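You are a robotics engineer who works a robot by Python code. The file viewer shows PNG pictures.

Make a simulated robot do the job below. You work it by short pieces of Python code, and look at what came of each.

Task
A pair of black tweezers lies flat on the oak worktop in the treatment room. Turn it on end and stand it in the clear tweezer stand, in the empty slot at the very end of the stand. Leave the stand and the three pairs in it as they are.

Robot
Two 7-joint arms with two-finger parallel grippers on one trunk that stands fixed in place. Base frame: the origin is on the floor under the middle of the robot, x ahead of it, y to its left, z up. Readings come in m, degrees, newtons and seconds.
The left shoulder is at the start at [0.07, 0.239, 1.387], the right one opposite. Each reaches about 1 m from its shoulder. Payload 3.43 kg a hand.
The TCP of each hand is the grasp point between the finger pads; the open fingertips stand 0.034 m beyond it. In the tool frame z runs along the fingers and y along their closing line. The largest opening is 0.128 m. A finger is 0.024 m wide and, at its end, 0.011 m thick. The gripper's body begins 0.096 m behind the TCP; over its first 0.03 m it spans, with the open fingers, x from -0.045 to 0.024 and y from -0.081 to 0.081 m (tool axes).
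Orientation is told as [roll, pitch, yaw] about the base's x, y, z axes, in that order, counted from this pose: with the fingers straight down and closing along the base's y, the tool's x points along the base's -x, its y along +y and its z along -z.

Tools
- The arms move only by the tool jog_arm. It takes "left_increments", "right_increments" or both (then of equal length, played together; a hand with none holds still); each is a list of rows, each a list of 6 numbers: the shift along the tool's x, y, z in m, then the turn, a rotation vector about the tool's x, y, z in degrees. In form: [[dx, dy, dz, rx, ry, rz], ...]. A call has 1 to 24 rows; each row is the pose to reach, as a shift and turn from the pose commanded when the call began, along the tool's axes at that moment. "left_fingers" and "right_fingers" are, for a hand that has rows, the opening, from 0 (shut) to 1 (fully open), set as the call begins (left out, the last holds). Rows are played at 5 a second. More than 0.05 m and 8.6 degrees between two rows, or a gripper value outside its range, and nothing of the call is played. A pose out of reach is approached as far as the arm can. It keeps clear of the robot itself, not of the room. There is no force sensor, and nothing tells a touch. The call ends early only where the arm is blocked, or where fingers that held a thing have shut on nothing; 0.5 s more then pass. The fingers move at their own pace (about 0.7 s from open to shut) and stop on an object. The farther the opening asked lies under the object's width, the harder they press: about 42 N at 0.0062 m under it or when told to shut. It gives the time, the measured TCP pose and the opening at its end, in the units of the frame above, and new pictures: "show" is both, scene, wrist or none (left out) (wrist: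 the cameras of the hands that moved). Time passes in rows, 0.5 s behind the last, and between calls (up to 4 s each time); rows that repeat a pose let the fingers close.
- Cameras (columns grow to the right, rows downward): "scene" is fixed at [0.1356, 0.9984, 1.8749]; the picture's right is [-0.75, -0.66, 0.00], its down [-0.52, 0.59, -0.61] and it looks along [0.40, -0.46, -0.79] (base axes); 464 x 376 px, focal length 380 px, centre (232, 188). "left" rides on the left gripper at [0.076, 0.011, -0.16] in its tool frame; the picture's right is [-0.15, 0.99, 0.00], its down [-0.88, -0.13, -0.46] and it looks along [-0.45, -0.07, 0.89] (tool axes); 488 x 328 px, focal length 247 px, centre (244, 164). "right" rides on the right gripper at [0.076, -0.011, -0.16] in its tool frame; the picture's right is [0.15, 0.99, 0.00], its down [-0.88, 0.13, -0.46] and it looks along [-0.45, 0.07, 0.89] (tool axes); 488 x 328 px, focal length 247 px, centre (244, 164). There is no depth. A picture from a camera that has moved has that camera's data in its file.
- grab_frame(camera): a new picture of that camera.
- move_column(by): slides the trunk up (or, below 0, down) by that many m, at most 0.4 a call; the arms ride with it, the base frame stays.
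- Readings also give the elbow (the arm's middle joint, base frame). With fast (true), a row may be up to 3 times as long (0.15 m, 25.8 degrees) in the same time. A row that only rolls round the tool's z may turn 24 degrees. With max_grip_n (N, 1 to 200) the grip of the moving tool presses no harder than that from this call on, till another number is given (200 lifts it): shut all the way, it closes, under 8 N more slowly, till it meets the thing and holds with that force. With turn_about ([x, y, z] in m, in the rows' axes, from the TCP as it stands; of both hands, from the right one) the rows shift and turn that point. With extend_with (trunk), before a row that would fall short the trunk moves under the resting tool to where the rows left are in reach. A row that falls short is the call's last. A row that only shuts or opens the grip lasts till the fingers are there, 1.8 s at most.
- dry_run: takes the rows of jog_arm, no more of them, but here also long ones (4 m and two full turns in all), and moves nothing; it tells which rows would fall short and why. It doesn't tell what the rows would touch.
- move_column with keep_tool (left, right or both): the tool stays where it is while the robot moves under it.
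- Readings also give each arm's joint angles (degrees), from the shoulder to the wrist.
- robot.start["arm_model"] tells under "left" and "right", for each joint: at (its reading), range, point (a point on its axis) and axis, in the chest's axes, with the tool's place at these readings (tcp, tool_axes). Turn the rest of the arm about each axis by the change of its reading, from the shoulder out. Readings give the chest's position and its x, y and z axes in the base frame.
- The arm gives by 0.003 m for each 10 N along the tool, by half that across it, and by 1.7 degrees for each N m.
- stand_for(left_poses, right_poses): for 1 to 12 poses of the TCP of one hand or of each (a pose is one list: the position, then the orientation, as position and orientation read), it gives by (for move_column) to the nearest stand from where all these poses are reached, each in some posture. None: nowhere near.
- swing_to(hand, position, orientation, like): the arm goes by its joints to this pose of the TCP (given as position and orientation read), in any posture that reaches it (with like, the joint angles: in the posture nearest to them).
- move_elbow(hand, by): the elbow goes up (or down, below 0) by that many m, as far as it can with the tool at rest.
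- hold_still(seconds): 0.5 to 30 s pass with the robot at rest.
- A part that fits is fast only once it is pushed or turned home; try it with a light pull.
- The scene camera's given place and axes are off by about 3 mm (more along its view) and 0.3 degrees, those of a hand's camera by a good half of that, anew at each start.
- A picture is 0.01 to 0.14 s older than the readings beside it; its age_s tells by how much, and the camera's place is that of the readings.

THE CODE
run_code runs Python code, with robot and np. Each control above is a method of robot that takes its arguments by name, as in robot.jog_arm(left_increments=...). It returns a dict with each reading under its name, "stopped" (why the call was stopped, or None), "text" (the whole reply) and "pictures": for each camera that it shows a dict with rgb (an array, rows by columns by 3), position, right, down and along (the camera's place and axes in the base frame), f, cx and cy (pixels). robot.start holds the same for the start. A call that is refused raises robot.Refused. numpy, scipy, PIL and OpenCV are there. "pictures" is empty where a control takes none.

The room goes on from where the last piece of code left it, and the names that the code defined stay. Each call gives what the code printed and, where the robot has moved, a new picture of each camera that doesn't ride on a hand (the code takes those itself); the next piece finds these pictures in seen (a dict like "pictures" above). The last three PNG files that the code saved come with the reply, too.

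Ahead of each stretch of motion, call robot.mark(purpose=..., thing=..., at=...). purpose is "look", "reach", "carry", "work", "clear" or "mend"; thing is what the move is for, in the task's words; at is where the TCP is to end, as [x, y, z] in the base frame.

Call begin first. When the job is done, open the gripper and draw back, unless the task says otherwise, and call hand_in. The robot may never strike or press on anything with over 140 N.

Request:
begin()

```text
The code runs in /workdir/runs/start0.
time: 0.0
left_position: [0.3612, 0.5224, 1.1583]
left_orientation: [0.0, 0.0, 0.1]
left_grip_width: 0.1279
left_joint angles: [16.5, 107.2, -28.7, 128.2, 96.2, -71.0, 30.5]
left_elbow: [0.0662, 0.6532, 1.5045]
right_position: [0.4417, 0.0029, 1.3136]
right_orientation: [-0.1, -0.1, 0.0]
right_grip_width: 0.128
right_joint angles: [147.8, 5.4, -129.9, 115.8, -36.1, 51.5, -111.7]
right_elbow: [0.3168, -0.2563, 1.7405]
trunk travel left (down, up): [-0.867, 0.073]
chest position: [0.0041, 0.004, 1.3871]
chest axes: [[1.0, 0.0, -0.0025], [0.0, 1.0, -0.0021], [0.0025, 0.0021, 1.0]]
at 0 s; pictures: scene
```

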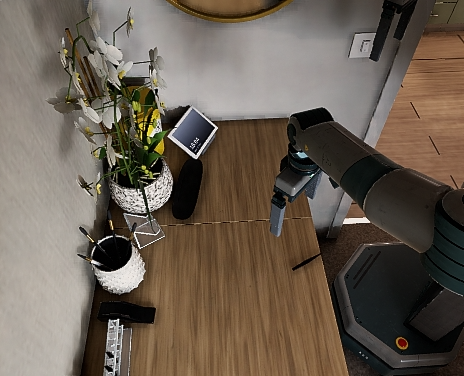

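```python
from PIL import Image
import json
print({k:v for k,v in robot.start.items() if k not in('pictures','text')})
def save(p,name,s=2,crop=None):
    im=Image.fromarray(p['rgb'])
    if crop: im=im.crop(crop)
    im.resize((int(im.width*s),int(im.height*s)),Image.LANCZOS).save(name)
P={}
for c in ['scene','left','right']:
    r=robot.grab_frame(camera=c)
    P[c]=r['pictures'][c]
    print(c,{k:v for k,v in P[c].items() if k!='rgb'})
    save(P[c],c+'.png',2.5)
```

```text
{'stopped': None, 'time': 0.0, 'left_position': [0.3612, 0.5224, 1.1583], 'left_orientation': [0.0, 0.0, 0.1], 'left_grip_width': 0.1279, 'left_joint angles': [16.5, 107.2, -28.7, 128.2, 96.2, -71.0, 30.5], 'left_elbow': [0.0662, 0.6532, 1.5045], 'right_position': [0.4417, 0.0029, 1.3136], 'right_orientation': [-0.1, -0.1, 0.0], 'right_grip_width': 0.128, 'right_joint angles': [147.8, 5.4, -129.9, 115.8, -36.1, 51.5, -111.7], 'right_elbow': [0.3168, -0.2563, 1.7405], 'trunk travel left (down, up)': [-0.867, 0.073], 'chest position': [0.0041, 0.004, 1.3871], 'chest axes': [[1.0, 0.0, -0.0025], [0.0, 1.0, -0.0021], [0.0025, 0.0021, 1.0]], 'arm_model': {'left': {'at': [16.46, 107.2, -28.67, 128.16, 96.24, -70.97, 30.48], 'range': [[-66.0, 170.0], [-23.0, 147.0], [-147.0, 147.0], [2.0, 144.0], [-164.0, 164.0], [-115.0, 115.0], [-172.0, 172.0]], 'point': [[0.0665, 0.1604, 0.0009], [0.0665, 0.2365, 0.001], [0.0557, 0.3592, 0.0377], [0.0621, 0.6502, 0.1171], [0.1674, 0.626, 0.0857], [0.3542, 0.5166, 0.0115], [0.3545, 0.5168, -0.0435]], 'axis': [[0.0, -1.0, -0.0021], [0.9583, -0.0006, 0.2857], [0.0845, -0.9547, -0.2854], [-0.2202, 0.2614, -0.9398], [-0.8163, 0.478, 0.3243], [-0.5069, -0.862, -0.0053], [-0.0043, -0.0036, 1.0]], 'slides': [False, False, False, False, False, False, False], 'tcp': [0.3553, 0.5175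, -0.2245], 'tool_axes': [[-1.0, -0.0004, -0.0043], [-0.0004, 1.0, 0.0036], [0.0043, 0.0036, -1.0]]}, 'right': {'at': [147.79, 5.38, -129.92, 115.83, -36.07, 51.55, -111.69], 'range': [[-66.0, 170.0], [-23.0, 147.0], [-147.0, 147.0], [2.0, 144.0], [-164.0, 164.0], [-115.0, 115.0], [-172.0, 172.0]], 'point': [[0.0665, -0.1662, 0.0002], [0.0665, -0.2424, 0.0], [0.1345, -0.2546, 0.1084], [0.312, -0.2584, 0.3523], [0.3674, -0.1717, 0.3066], [0.4346, -0.0047, 0.1652], [0.4349, -0.0046, 0.1102]], 'axis': [[0.0, -1.0, -0.0021], [0.8474, 0.0011, -0.531], [0.5286, -0.0956, 0.8435], [-0.618, 0.6379, 0.4596], [0.2935, 0.7295, -0.6178], [-0.9289, 0.3702, -0.0042], [0.0059, 0.0033, -1.0]], 'slides': [False, False, False, False, False, False, False], 'tcp': [0.436, -0.004, -0.0708], 'tool_axes': [[-1.0, 0.0007, -0.0059], [0.0006, 1.0, 0.0033], [0.0059, 0.0033, -1.0]]}}}
scene {'position': array([0.1356, 0.9984, 1.8749]), 'right': array([-0.7523, -0.6589,  0.    ]), 'down': array([-0.5201,  0.5939, -0.6139]), 'along': array([ 0.4044, -0.4618, -0.7894]), 'f': 379.6, 'cx': 232.0, 'cy': 188.0, 'age_s': 0.081}
left {'position': array([0.2854, 0.5325, 1.3184]), 'right': array([ 1.460e-01,  9.893e-01, -7.000e-04]), 'down': array([ 0.8806, -0.1296,  0.4558]), 'along': array([ 0.4508, -0.0671, -0.8901]), 'f': 247.1, 'cx': 244.0, 'cy': 164.0, 'age_s': 0.087}
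right {'position': array([ 0.3658, -0.009 ,  1.4726]), 'right': array([-1.454e-01,  9.894e-01, -6.000e-04]), 'down': array([0.8802, 0.1296, 0.4566]), 'along': array([ 0.4517,  0.0658, -0.8897]), 'f': 247.1, 'cx': 244.0, 'cy': 164.0, 'age_s': 0.106}
at 0 s; pictures: scene.png, left.png, right.png
```

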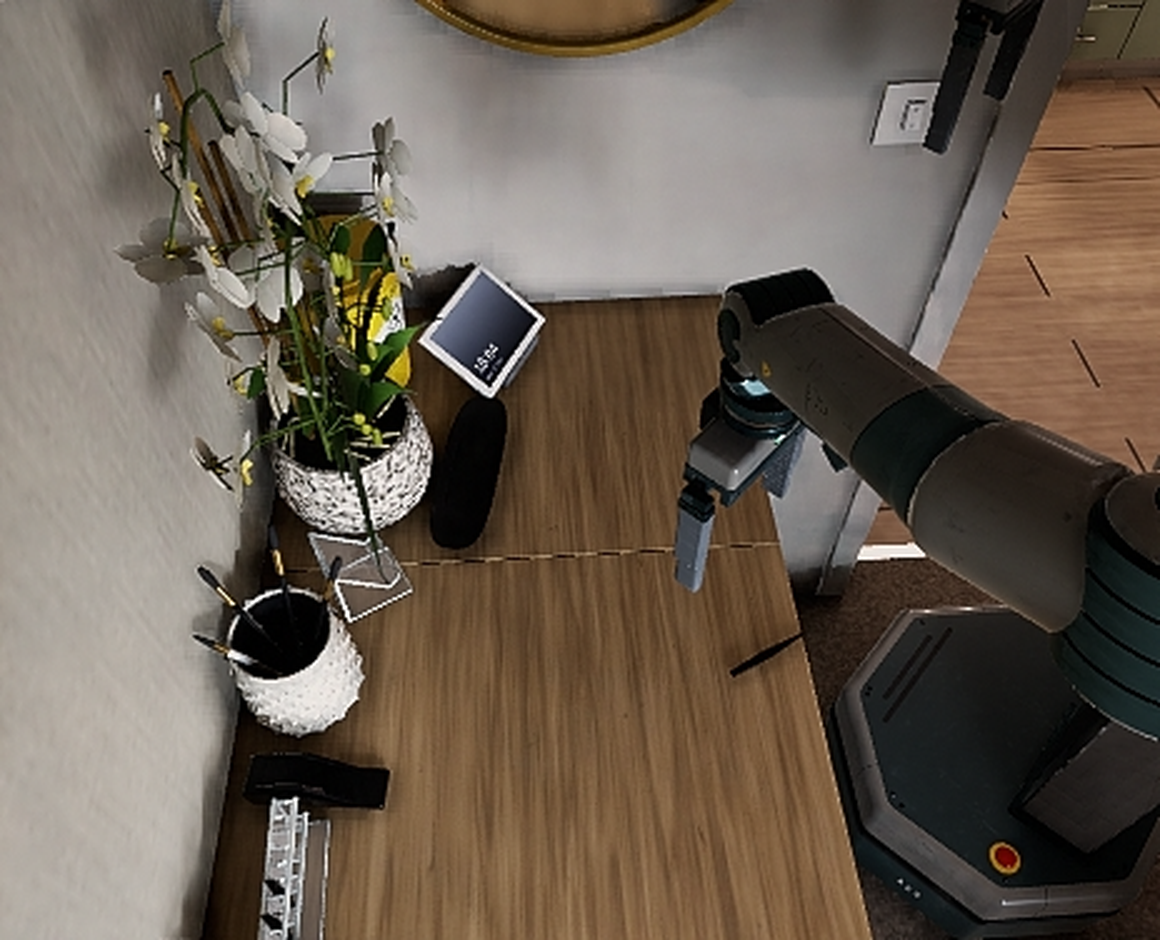

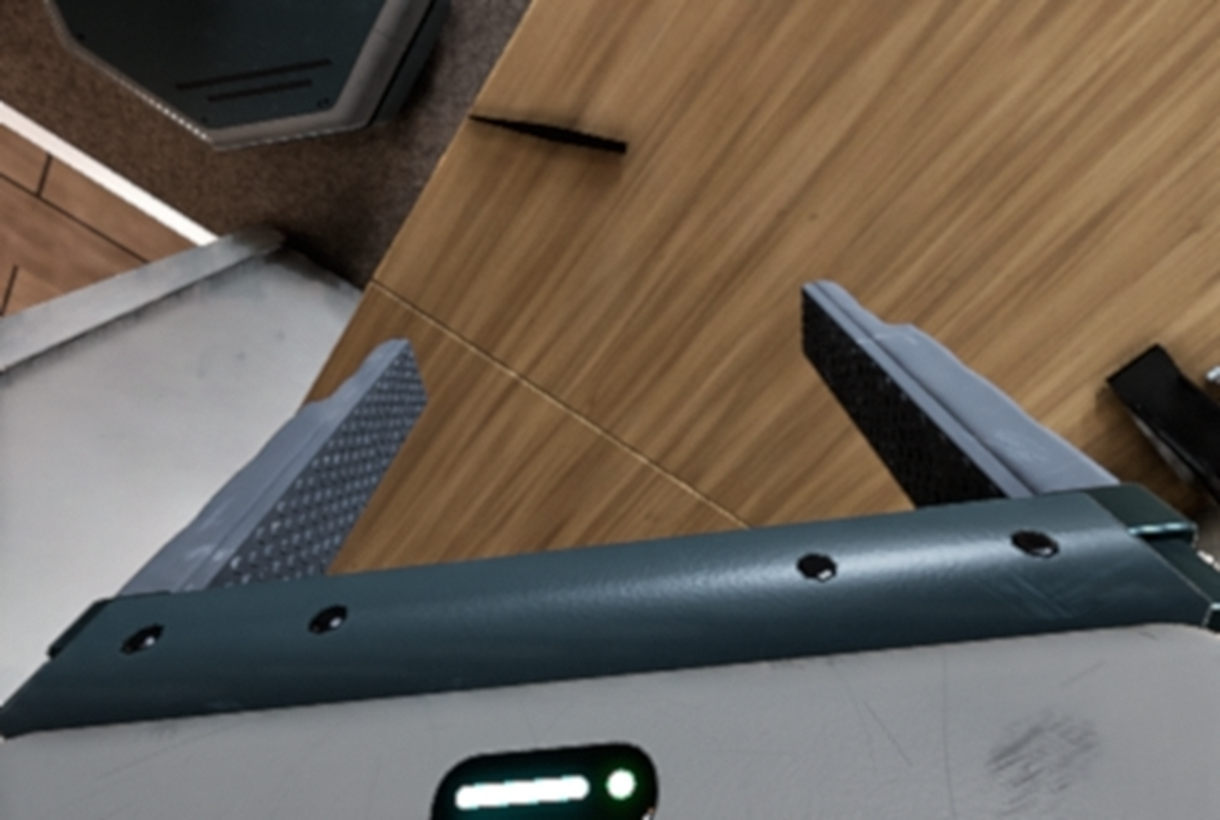

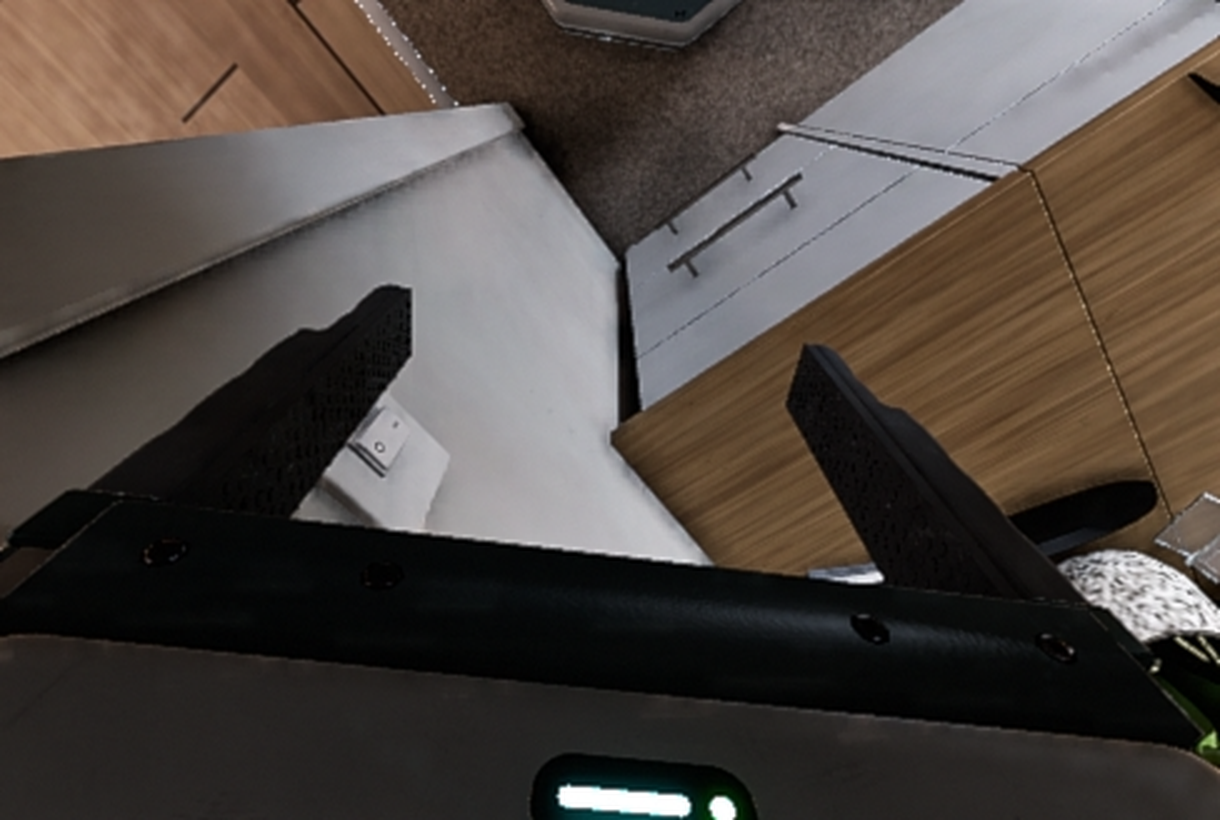

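```python
def grab(c,n=6):
    ps=[robot.grab_frame(camera=c)['pictures'][c] for _ in range(n)]
    p=dict(ps[-1]); p['rgb']=np.mean([q['rgb'].astype(float) for q in ps],0).round().astype(np.uint8)
    return p
from PIL import ImageDraw
def zoom(p,name,box,s=8,gamma=1.0,grid=10,interp=Image.BICUBIC):
    a=(255*(p['rgb']/255.)**gamma).astype(np.uint8)
    im=Image.fromarray(a).crop(box); im=im.resize((im.width*s,im.height*s),interp)
    d=ImageDraw.Draw(im)
    if grid:
        for u in range((box[0]//grid+1)*grid,box[2],grid):
            d.line([((u-box[0])*s,0),((u-box[0])*s,8)],fill=(0,255,0)); d.text(((u-box[0])*s+2,8),str(u),fill=(0,255,0))
        for v in range((box[1]//grid+1)*grid,box[3],grid):
            d.line([(0,(v-box[1])*s),(8,(v-box[1])*s)],fill=(0,255,0)); d.text((10,(v-box[1])*s-4),str(v),fill=(0,255,0))
    im.save(name); return im
for c in P: P[c]=grab(c)
zoom(P['scene'],'a.png',(85,295,165,376),12)
zoom(P['scene'],'b.png',(280,240,335,280),16)
zoom(P['left'],'c.png',(175,30,265,80),12)
```

```text
at 0 s; pictures: a.png, b.png, c.png
```

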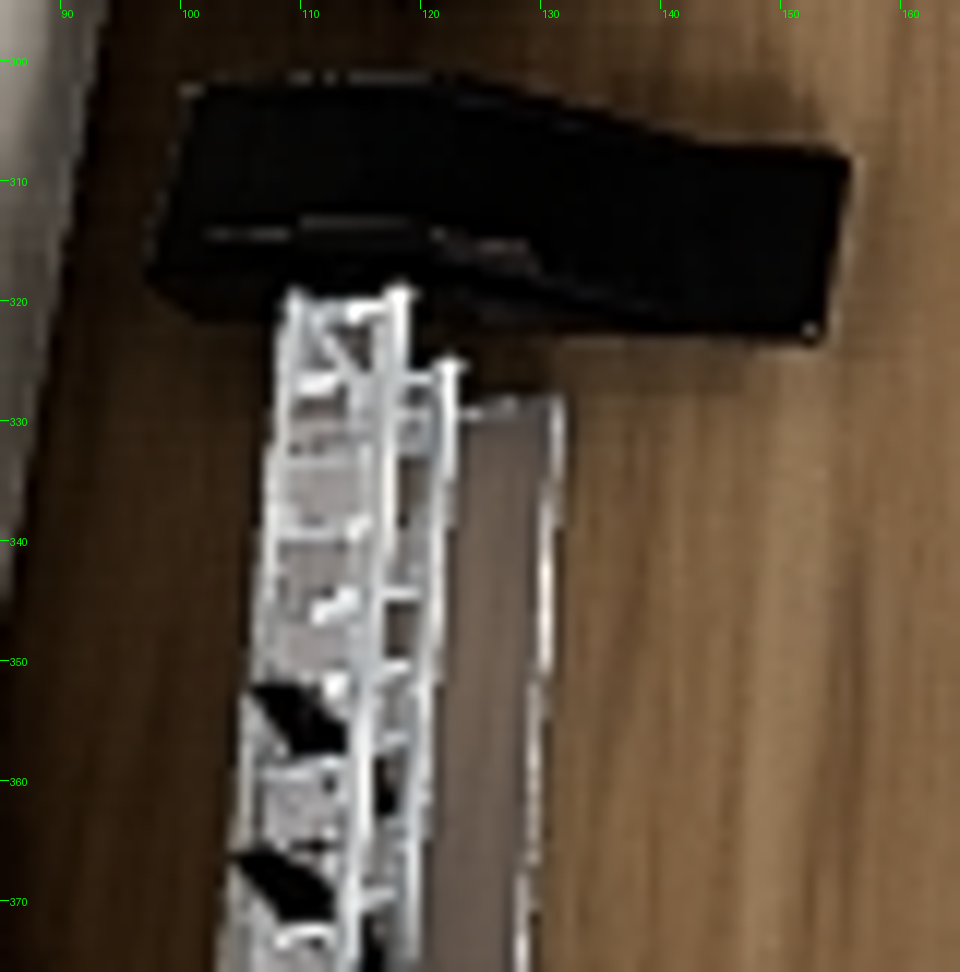

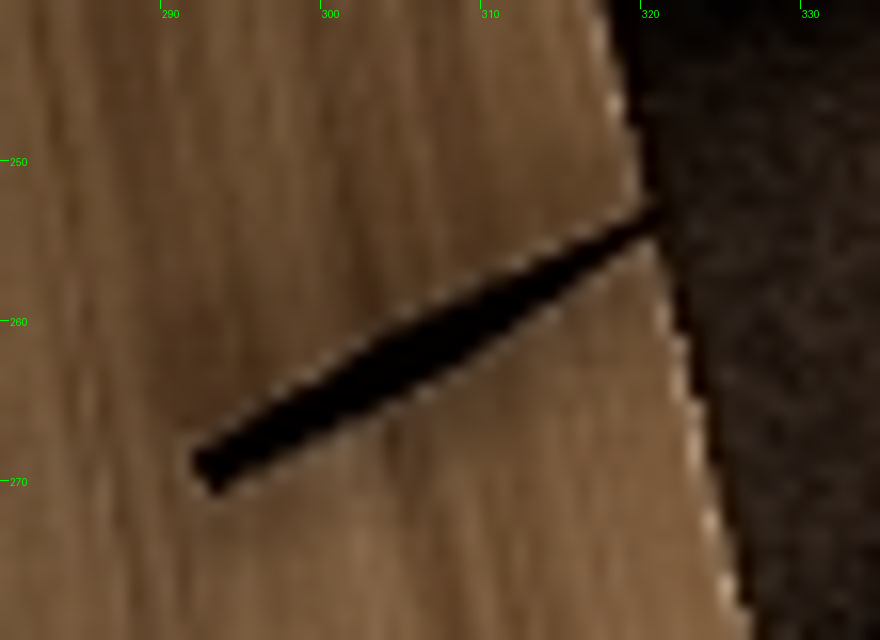

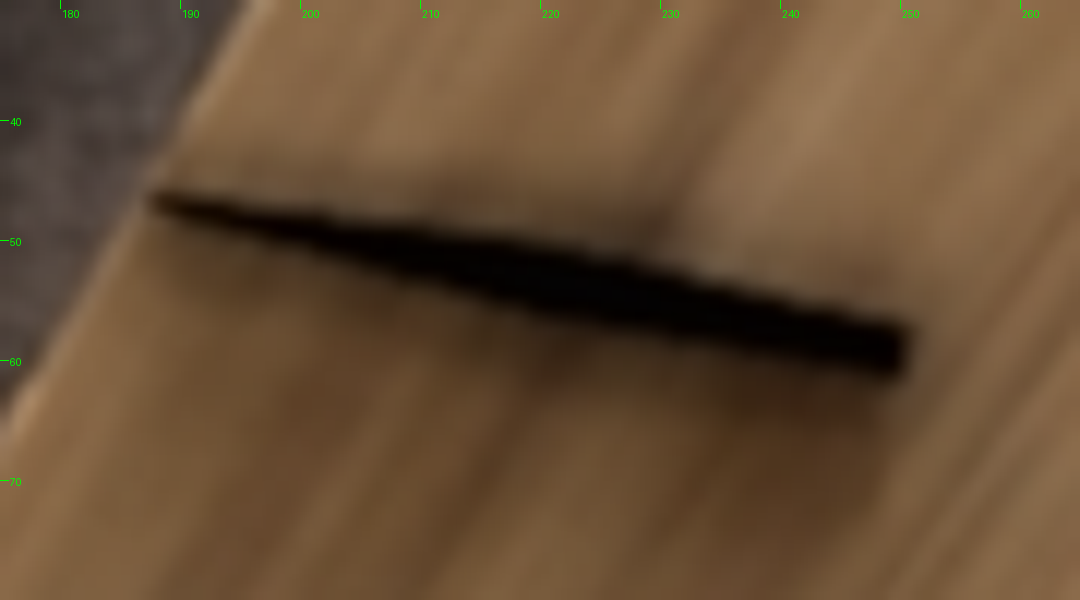

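```python
def ray(p,u,v):
    d=p['along']+p['right']*(u-p['cx'])/p['f']+p['down']*(v-p['cy'])/p['f']
    return np.array(p['position']),d/np.linalg.norm(d)
def tri(*obs):
    A=np.zeros((3,3));b=np.zeros(3);rs=[]
    for p,u,v in obs:
        o,d=ray(p,u,v);M=np.eye(3)-np.outer(d,d);A+=M;b+=M@o;rs.append((o,M))
    x=np.linalg.solve(A,b)
    return x.round(4),[round(float(np.linalg.norm(M@(x-o))),4) for o,M in rs]
def onz(p,u,v,z):
    o,d=ray(p,u,v);return o+d*(z-o[2])/d[2]
def proj(p,X):
    X=np.array(X)-p['position'];z=X@p['along']
    return np.stack([p['cx']+p['f']*(X@p['right'])/z,p['cy']+p['f']*(X@p['down'])/z],-1)
np.set_printoptions(precision=4,suppress=True,linewidth=160)
S,L,R=P['scene'],P['left'],P['right']
print('back',tri((S,292.6,269.6),(L,250.5,59.2)))
print('tip',tri((S,321,253.6),(L,187.5,46.6),(R,1188/2.5,75/2.5)))
print('seam',tri((S,780/2.5,544/2.5),(L,373/2.5,281/2.5),(R,1028/2.5,169/2.5)))
print('stapler',tri((S,155.5,308),(L,1106/2.5,379/2.5)),tri((S,153.5,323),(L,1158/2.5,344/2.5)))
print('standcorner',tri((S,131.7,328.3),(L,1205/2.5,374/2.5)))
zoom(R,'a.png',(390,10,488,90),10)
zoom(L,'b.png',(420,120,488,220),10)
```

```text
back (array([0.3163, 0.5378, 0.909 ]), [0.0002, 0.0002])
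tip (array([0.2851, 0.4462, 0.9106]), [0.0012, 0.0008, 0.0008])
seam (array([0.3729, 0.3558, 0.9043]), [0.0007, 0.0012, 0.0019])
stapler (array([0.5193, 0.8599, 0.9107]), [0.0002, 0.0002]) (array([0.4948, 0.889 , 0.912 ]), [0.0008, 0.0008])
standcorner (array([0.5274, 0.9334, 0.9067]), [0.0003, 0.0003])
at 0 s; pictures: a.png, b.png
```

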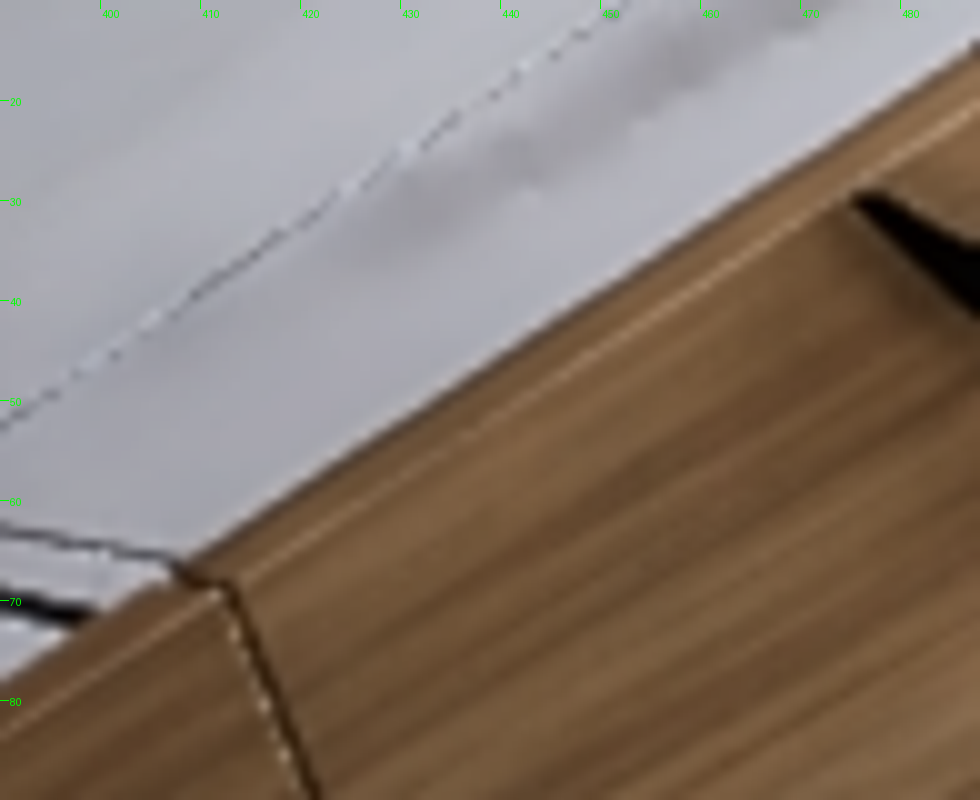

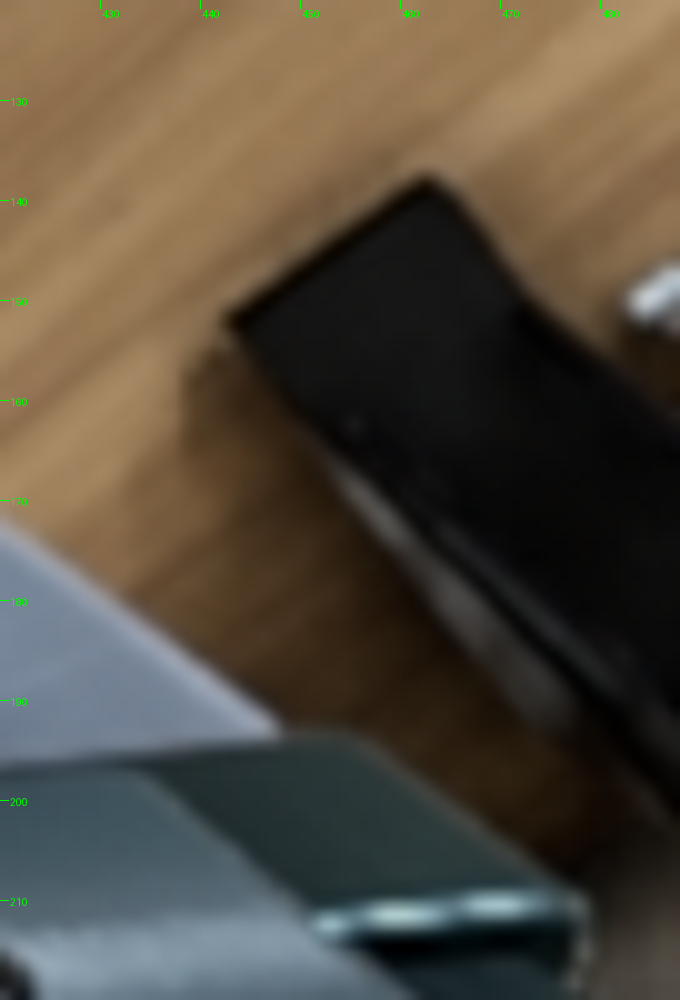

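```python
import cv2
def ortho(p,name,c,ex,ey,z,half,res=0.001,grid=0.05,gamma=1.0):
    ex=np.array([*ex,0.]);ey=np.array([*ey,0.])
    a=np.arange(-half[0],half[0],res);b=np.arange(half[1],-half[1],-res)
    A,B=np.meshgrid(a,b)
    X=np.array([c[0],c[1],z])+A[...,None]*ex+B[...,None]*ey
    uv=(proj(p,X)-0.5).astype(np.float32)
    im=cv2.remap((255*(p['rgb']/255.)**gamma).astype(np.uint8),uv[...,0],uv[...,1],cv2.INTER_CUBIC)
    im=Image.fromarray(im);d=ImageDraw.Draw(im)
    for g in np.arange(-round(half[0]/grid),round(half[0]/grid)+1)*grid:
        u=(g+half[0])/res;d.line([(u,0),(u,10)],fill=(0,255,0));d.text((u+2,10),'%.3f'%g,fill=(0,255,0))
    for g in np.arange(-round(half[1]/grid),round(half[1]/grid)+1)*grid:
        v=(half[1]-g)/res;d.line([(0,v),(10,v)],fill=(0,255,0));d.text((12,v-4),'%.3f'%g,fill=(0,255,0))
    if name: im.save(name)
    return im
ortho(S,'a.png',(0.5,0.7),(1,0),(0,1),0.905,(0.5,0.5),0.001,0.1)
zoom(S,'b.png',(95,312,140,376),16,interp=Image.NEAREST)
print('base front edge',onz(S,131.7,328.3,.908),onz(S,128.3,375,.908))
print('wall',onz(S,94,296,.905),onz(S,81,375,.905))
for z in(.95,.96,.97):
    print(z,'top',onz(S,118.5,319.5,z),onz(S,109,319.5,z),onz(S,114,375,z),onz(S,103.5,375,z))
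# finger outline in tool frame
from scipy.spatial.transform import Rotation as Rot
R0=np.diag([-1.,1,-1])
def ori2R(o): return Rot.from_euler('xyz',o,degrees=True).as_matrix()@R0
def R2ori(M): return Rot.from_matrix(M@R0.T).as_euler('xyz',degrees=True)
p0=np.array(robot.start['left_position']);M0=ori2R(robot.start['left_orientation'])
def onplane(p,u,v,q,n):
    o,d=ray(p,u,v);return o+d*((q-o)@n)/(d@n)
zoom(L,'c.png',(130,100,400,240),4,gamma=0.6)
for (u,v,y) in [(803,288,.064),(803,350,.064),(915,505,.064),(1005,497,.064),(408,340,-.064),(427,400,-.064),(330,572,-.064),(215,588,-.064)]:
    print(u,v,M0.T@(onplane(L,u/2.5,v/2.5,p0+M0[:,1]*y,M0[:,1])-p0))
```

```text
base front edge [0.5266 0.9335 0.908 ] [0.4488 1.0079 0.908 ]
wall [0.6687 0.9448 0.905 ] [0.5331 1.0809 0.905 ]
0.95 top [0.5502 0.9439 0.95  ] [0.5676 0.9591 0.95  ] [0.4592 1.0285 0.95  ] [0.4769 1.044  0.95  ]
0.96 top [0.5457 0.9445 0.96  ] [0.5629 0.9595 0.96  ] [0.4557 1.0282 0.96  ] [0.4732 1.0435 0.96  ]
0.97 top [0.5412 0.9451 0.97  ] [0.5582 0.96   0.97  ] [0.4522 1.0279 0.97  ] [0.4695 1.043  0.97  ]
803 288 [0.0107 0.064  0.0373]
803 350 [-0.0113  0.064   0.0379]
915 505 [-0.0127  0.064  -0.0499]
1005 497 [ 0.0099  0.064  -0.0787]
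408 340 [ 0.0161 -0.064   0.0256]
427 400 [-0.0055 -0.064   0.0256]
330 572 [-0.0071 -0.064  -0.0562]
215 588 [ 0.0144 -0.064  -0.0838]
at 0 s; pictures: a.png, b.png, c.png
```

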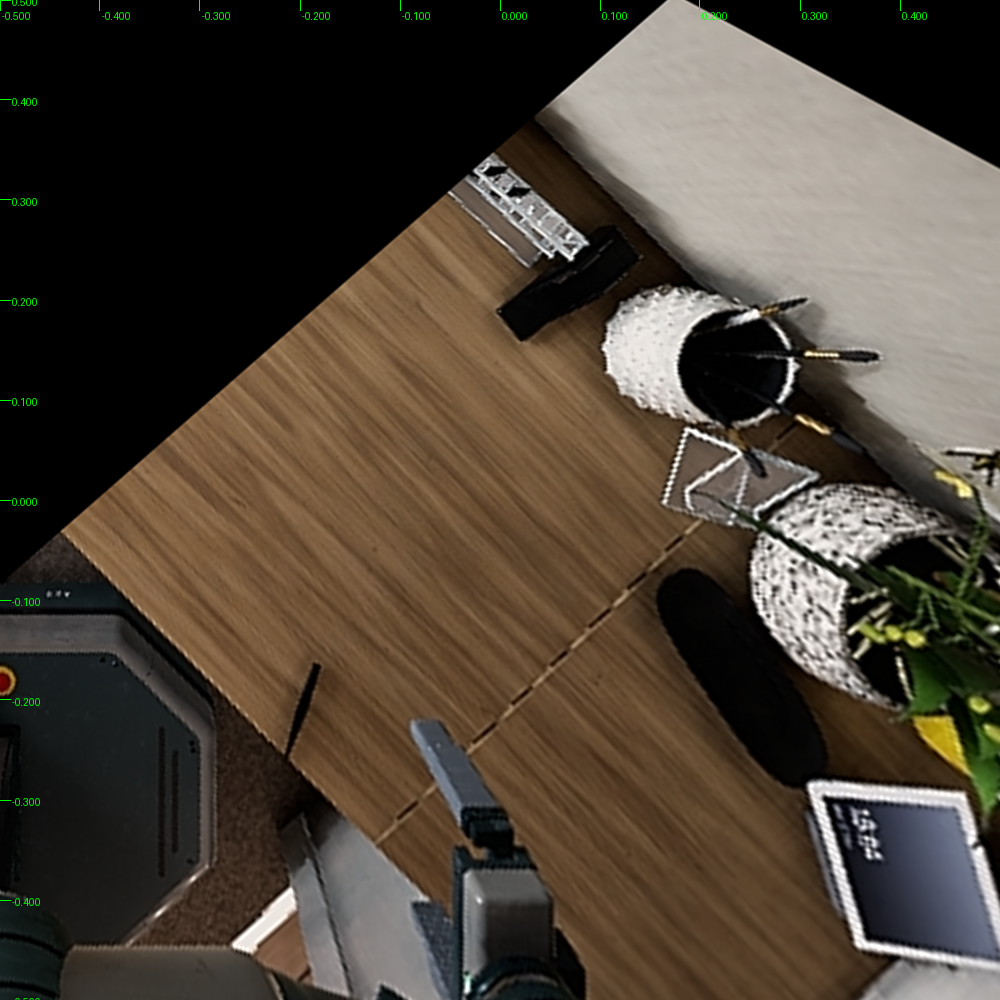

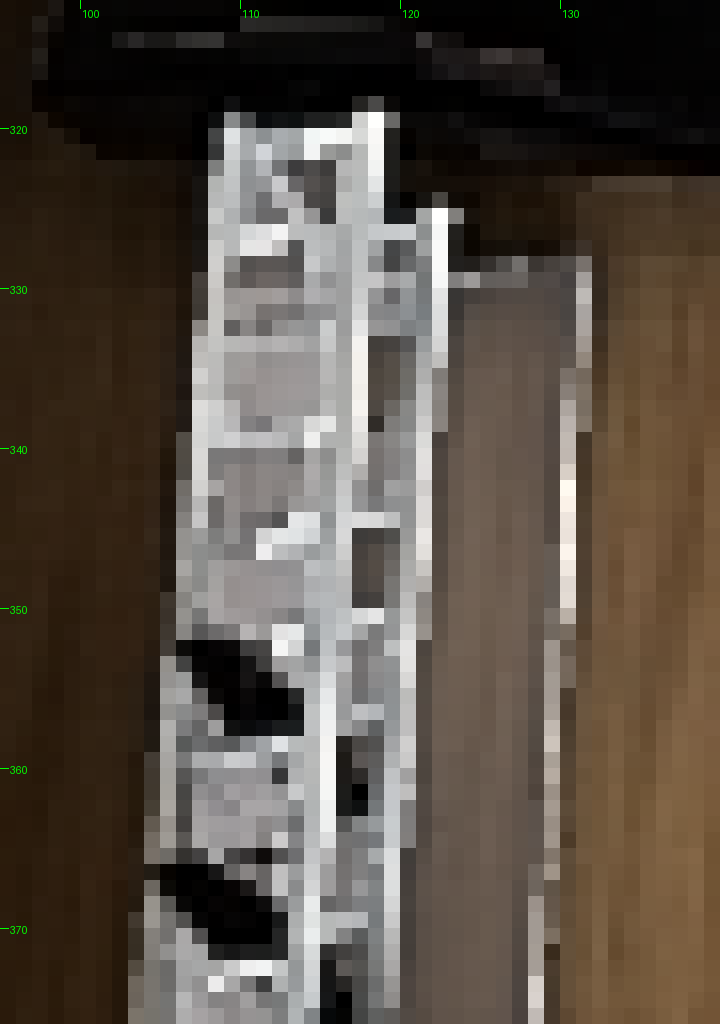

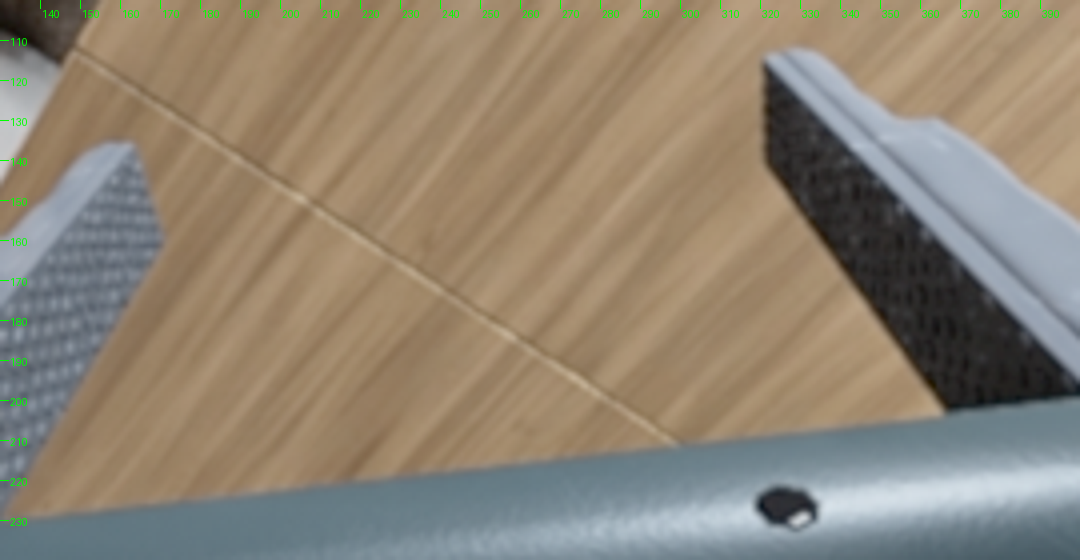

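```python
from scipy.spatial.transform import Slerp
Z=np.array([0,0,1.])
def unit(v): v=np.array(v,float);return v/np.linalg.norm(v)
def frame(t,up,a):
    # t: back->tip direction of the tweezers, up: their upper face normal
    a=np.radians(a);z=-np.cos(a)*up+np.sin(a)*t;x=np.cos(a)*t+np.sin(a)*up
    return np.stack([x,np.cross(z,x),z],1)
cmd=[p0.copy(),M0.copy()]
def torows(poses):
    return [[*map(float,cmd[1].T@(p-cmd[0])),*map(float,Rot.from_matrix(cmd[1].T@M).as_rotvec(degrees=True))] for p,M in poses]
def ease(n): 
    s=np.arange(1,n+1)/n;return s*s*(3-2*s)
def slerp(Ma,Mb,s): return Ma@Rot.from_rotvec(Rot.from_matrix(Ma.T@Mb).as_rotvec()*s).as_matrix()
def line(p,M,n): return [(cmd[0]+(p-cmd[0])*s,slerp(cmd[1],M,s)) for s in ease(n)]
def steps(poses):
    q=[tuple(cmd)]+list(poses)
    return max(np.linalg.norm(b[0]-a[0]) for a,b in zip(q,q[1:])),max(np.degrees(Rot.from_matrix(a[1].T@b[1]).magnitude()) for a,b in zip(q,q[1:]))
def go(poses,**k):
    global last
    last=robot.jog_arm(left_increments=torows(poses),**k)
    cmd[0],cmd[1]=poses[-1][0].copy(),poses[-1][1].copy()
    print('stopped',last['stopped'],'t',last['time'],'\ncmd',cmd[0],R2ori(cmd[1]),'\nmeas',last['left_position'],last['left_orientation'],'grip',last['left_grip_width'],'\njoints',last['left_joint angles'],'elbow',last['left_elbow'])
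    return last
A=20
back=np.array([0.3163,0.5378,0.905]);tip=np.array([0.2851,0.4462,0.905]);t=unit(tip-back)
corner=np.array([-0.012,0,0.034])
Mg=frame(t,Z,A);pg=back+t*0.007-Mg@corner
h=np.array([0.691,0.723,0]);h=unit(h)
slot=onz(S,112.5,329.7,0.977);print('slot',slot)
Mi=frame(-Z,-h,A);pi=slot+Z*0.026-Mi@corner
print(pg,R2ori(Mg),pi,R2ori(Mi))
way=[(pg-Mg[:,2]*0.05,Mg),(pg,Mg),(pg+Z*0.08,Mg),(pi+Z*0.09,Mi),(pi,Mi),(pi-Mi[:,2]*0.1,Mi)]
print(robot.dry_run(left_increments=torows(way))['text'])
```

```text
slot [0.5297 0.9696 0.977 ]
[0.3142 0.5315 0.9411] [ 0.     20.     71.1906] [0.5048 0.9435 1.0034] [ -0.     -70.      46.2964]
every row is in reach
at 0 s; pictures: scene
```

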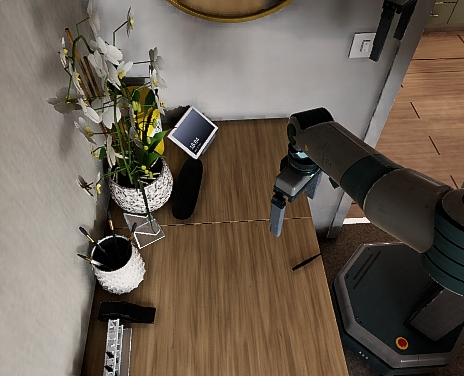

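```python
robot.mark(purpose='reach',thing='black tweezers',at=pg.tolist())
ps=line(pg+Z*0.03,Mg,15);print(steps(ps))
go(ps,left_fingers=0.28)
L1=grab('left');S1=grab('scene');r1=last
print({k:v for k,v in L1.items() if k!='rgb'})
save(L1,'a.png',2.5)
zoom(L1,'b.png',(170,10,310,190),6,gamma=0.6)
```

```text
(np.float64(0.019299367070026396), np.float64(7.338323349125392))
stopped None t 4.2 
cmd [0.3142 0.5315 0.9711] [ 0.     20.     71.1906] 
meas [0.3137, 0.5307, 0.9723] [0.1, 20.3, 70.9] grip 0.0355 
joints [6.3, 96.9, -46.9, 111.2, 106.7, -51.9, 75.6] elbow [0.0883, 0.6682, 1.4197]
{'position': array([0.2986, 0.5189, 1.1497]), 'right': array([-0.8904,  0.4523, -0.0517]), 'down': array([0.4439, 0.8877, 0.1224]), 'along': array([ 0.1012,  0.0861, -0.9911]), 'f': 247.1, 'cx': 244.0, 'cy': 164.0, 'age_s': 0.092}
at 4 s; pictures: scene, a.png, b.png
```

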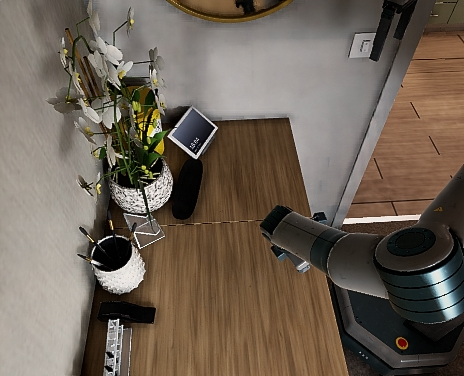

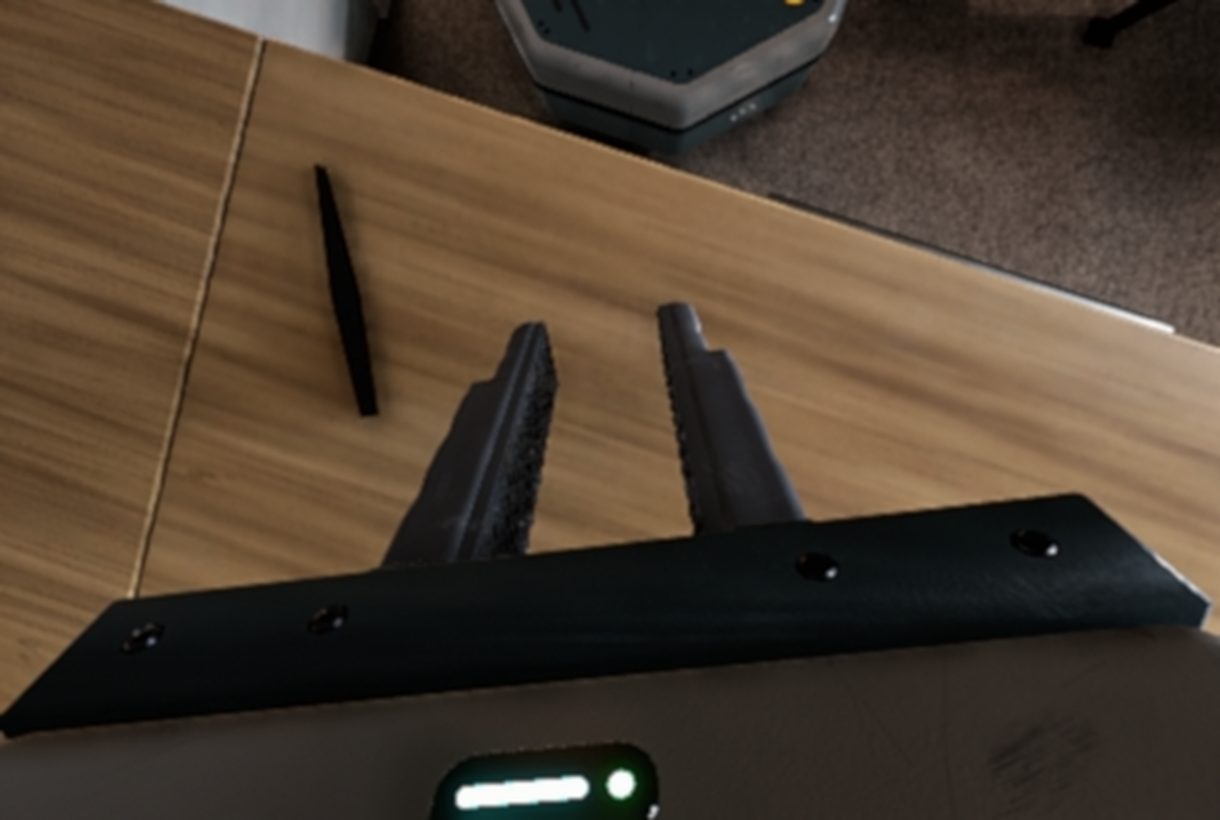

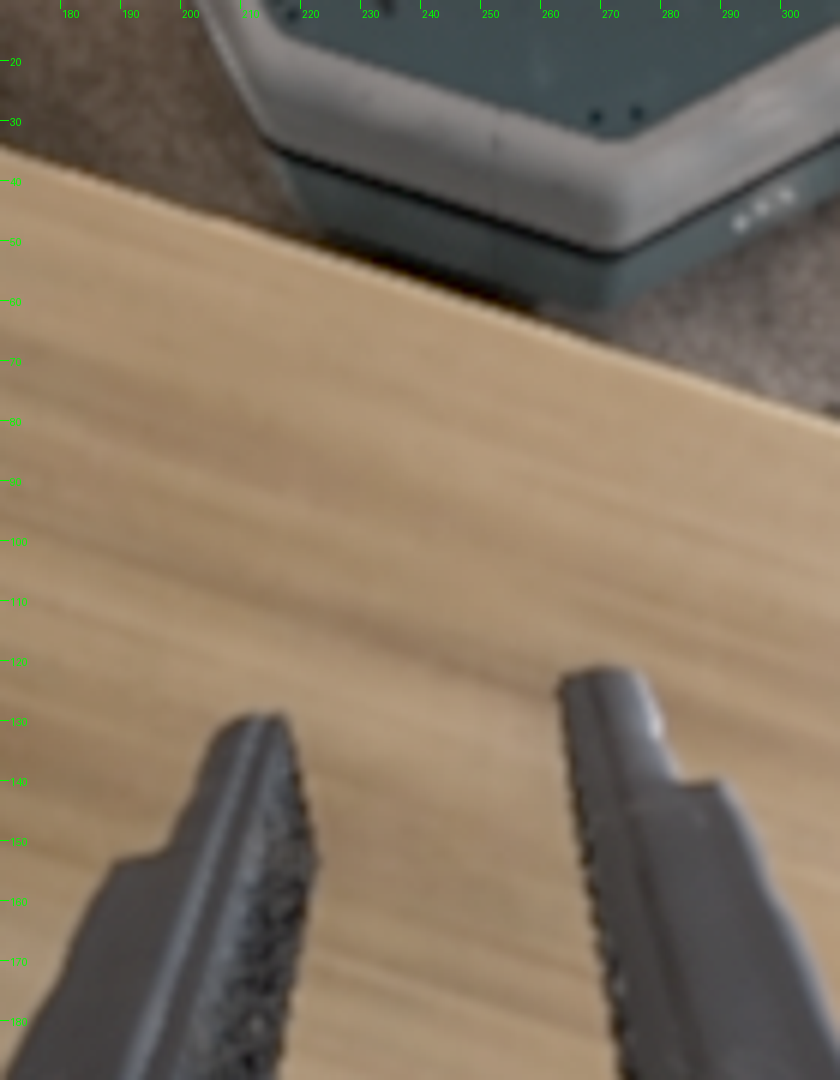

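```python
print('seam predicted',proj(L1,[0.3729,0.3558,0.9043]),'seen',262/2.5,38/2.5)
print('old place',proj(L1,back),proj(L1,tip))
a=ortho(L,None,(0.36,0.48),(1,0),(0,1),0.905,(0.15,0.15),0.0005)
b=ortho(L1,None,(0.36,0.48),(1,0),(0,1),0.905,(0.15,0.15),0.0005)
Image.fromarray(np.hstack([np.array(a),np.array(b)])).save('a.png')
zoom(L1,'b.png',(100,55,180,175),9,gamma=0.6)
zoom(S1,'c.png',(240,195,340,285),10,gamma=0.7)
rr=robot.grab_frame(camera='left');print(rr['text'])
```

```text
seam predicted [111.1654  15.924 ] seen 104.8 15.2
old place [249.465  158.6582] [235.3626  58.3001]
taken
at 4 s; pictures: a.png, b.png, c.png
```

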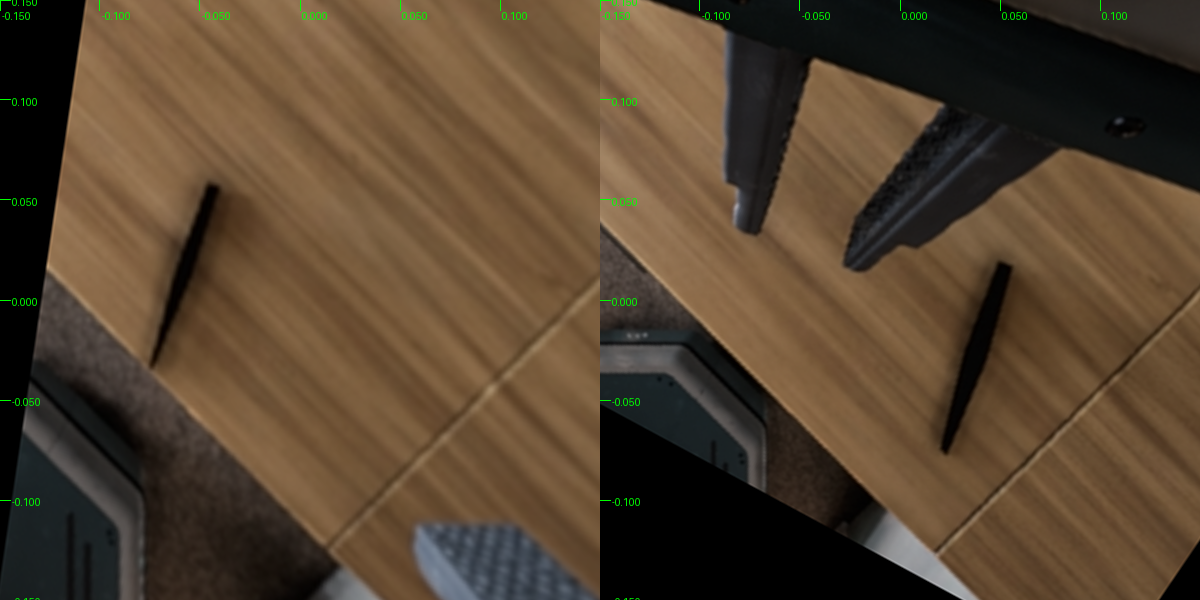

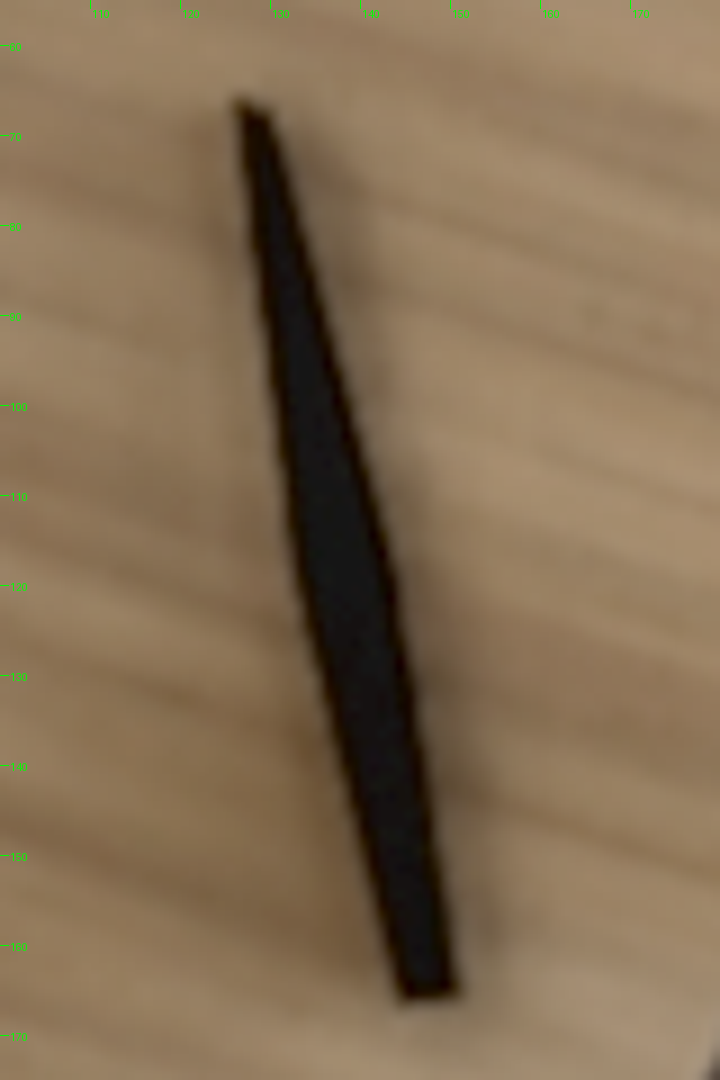

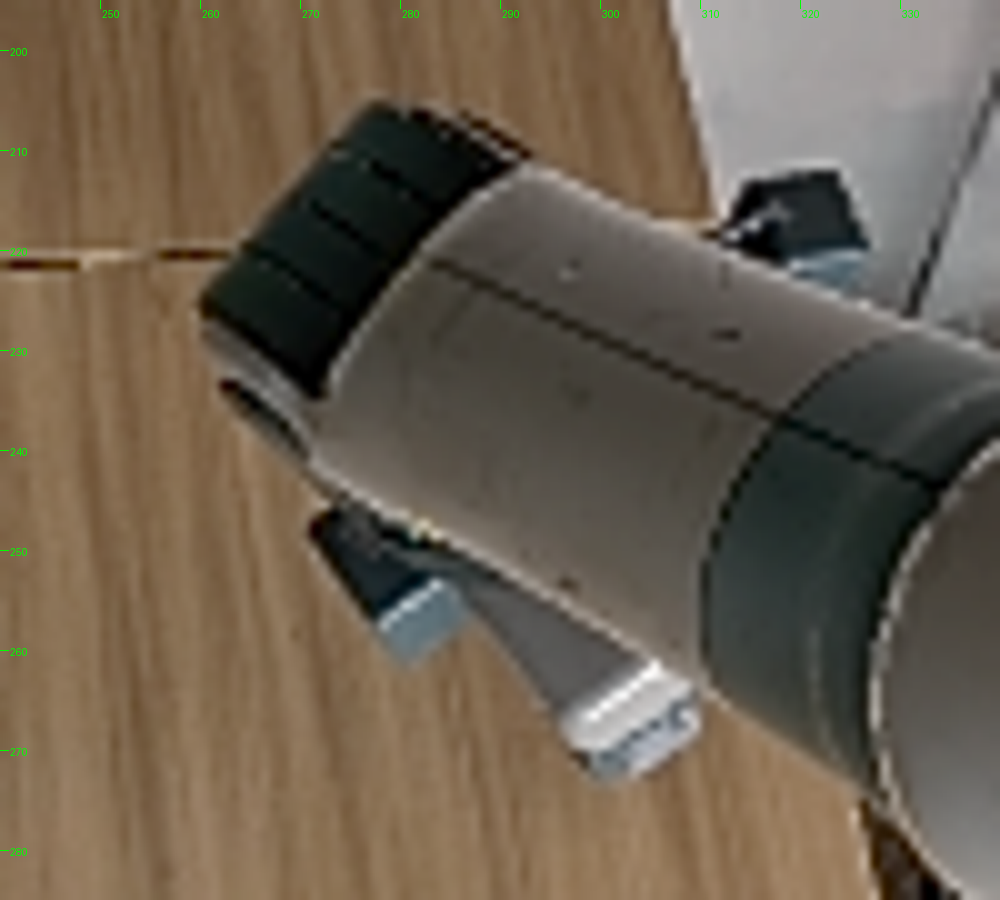

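```python
from scipy.optimize import least_squares
from scipy import ndimage as ndi
def gray(p): return np.log(p['rgb'].astype(float).mean(2)+8)
def samp(g,uv): return ndi.map_coordinates(g,[uv[...,1]-.5,uv[...,0]-.5],order=3,mode='nearest')
def ridge(p,Xa,Xb,n=14,w=9):
    g=gray(p);a,b=proj(p,Xa),proj(p,Xb);d=unit(b-a);nn=np.array([-d[1],d[0]]);out=[]
    o=np.arange(-w,w,.1)
    for s in np.linspace(0,1,n):
        c=a+(b-a)*s
        pr=np.mean([samp(g,c+d*k+o[:,None]*nn) for k in range(-3,4)],0)
        out.append(c+nn*o[np.argmax(pr-ndi.gaussian_filter1d(pr,25))])
    return np.array(out)
sa=np.array([0.385,0.363,.905]);sb=np.array([0.50,0.48,.905])
seam={'L':ridge(L,sa,sb+ (sb-sa)*.4),'L1':ridge(L1,sa,sb+(sb-sa)*.25),'S':ridge(S,sa,sa+(sb-sa)*2.5,w=3)}
for k,p in (('L',L),('L1',L1),('S',S)):
  for z in (.9,.905,.91):
    X=np.array([onz(p,*q,z) for q in seam[k]]);c=np.polyfit(X[:,0]-.44,X[:,1],1)
    print(k,z,c,np.std(np.polyval(c,X[:,0]-.44)-X[:,1]).round(5))
# texture comparison
def hp(im):
    g=np.log(np.array(im).astype(float).mean(2)+8);g=ndi.gaussian_filter(g,2)-ndi.gaussian_filter(g,16);return np.clip(128+g*1200,0,255).astype(np.uint8)
ex=unit([0.705,-0.709]);ey=np.array([0.709,0.705])
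a=ortho(L,None,(0.36,0.55),ex,ey,0.907,(0.3,0.13),0.0005);b=ortho(L1,None,(0.36,0.55),ex,ey,0.907,(0.3,0.13),0.0005)
Image.fromarray(np.vstack([hp(a),hp(b)])).save('a.png')
zoom(L1,'b.png',(195,110,295,170),12,gamma=0.6)
Image.fromarray(np.hstack([np.array(zoom(L,'c.png',(145,122,185,172),14,gamma=0.6)),np.array(zoom(L,'c.png',(305,102,345,152),14,gamma=0.6))])).save('c.png')
```

```text
L 0.9 [0.991  0.4159] 0.00024
L 0.905 [0.991  0.4191] 0.00024
L 0.91 [0.991  0.4224] 0.00024
L1 0.9 [0.9934 0.4086] 0.00019
L1 0.905 [0.9934 0.4136] 0.00019
L1 0.91 [0.9934 0.4187] 0.00018
S 0.9 [0.9855 0.4164] 0.00433
S 0.905 [0.9855 0.421 ] 0.00431
S 0.91 [0.9855 0.4255] 0.00429
at 4 s; pictures: a.png, b.png, c.png
```

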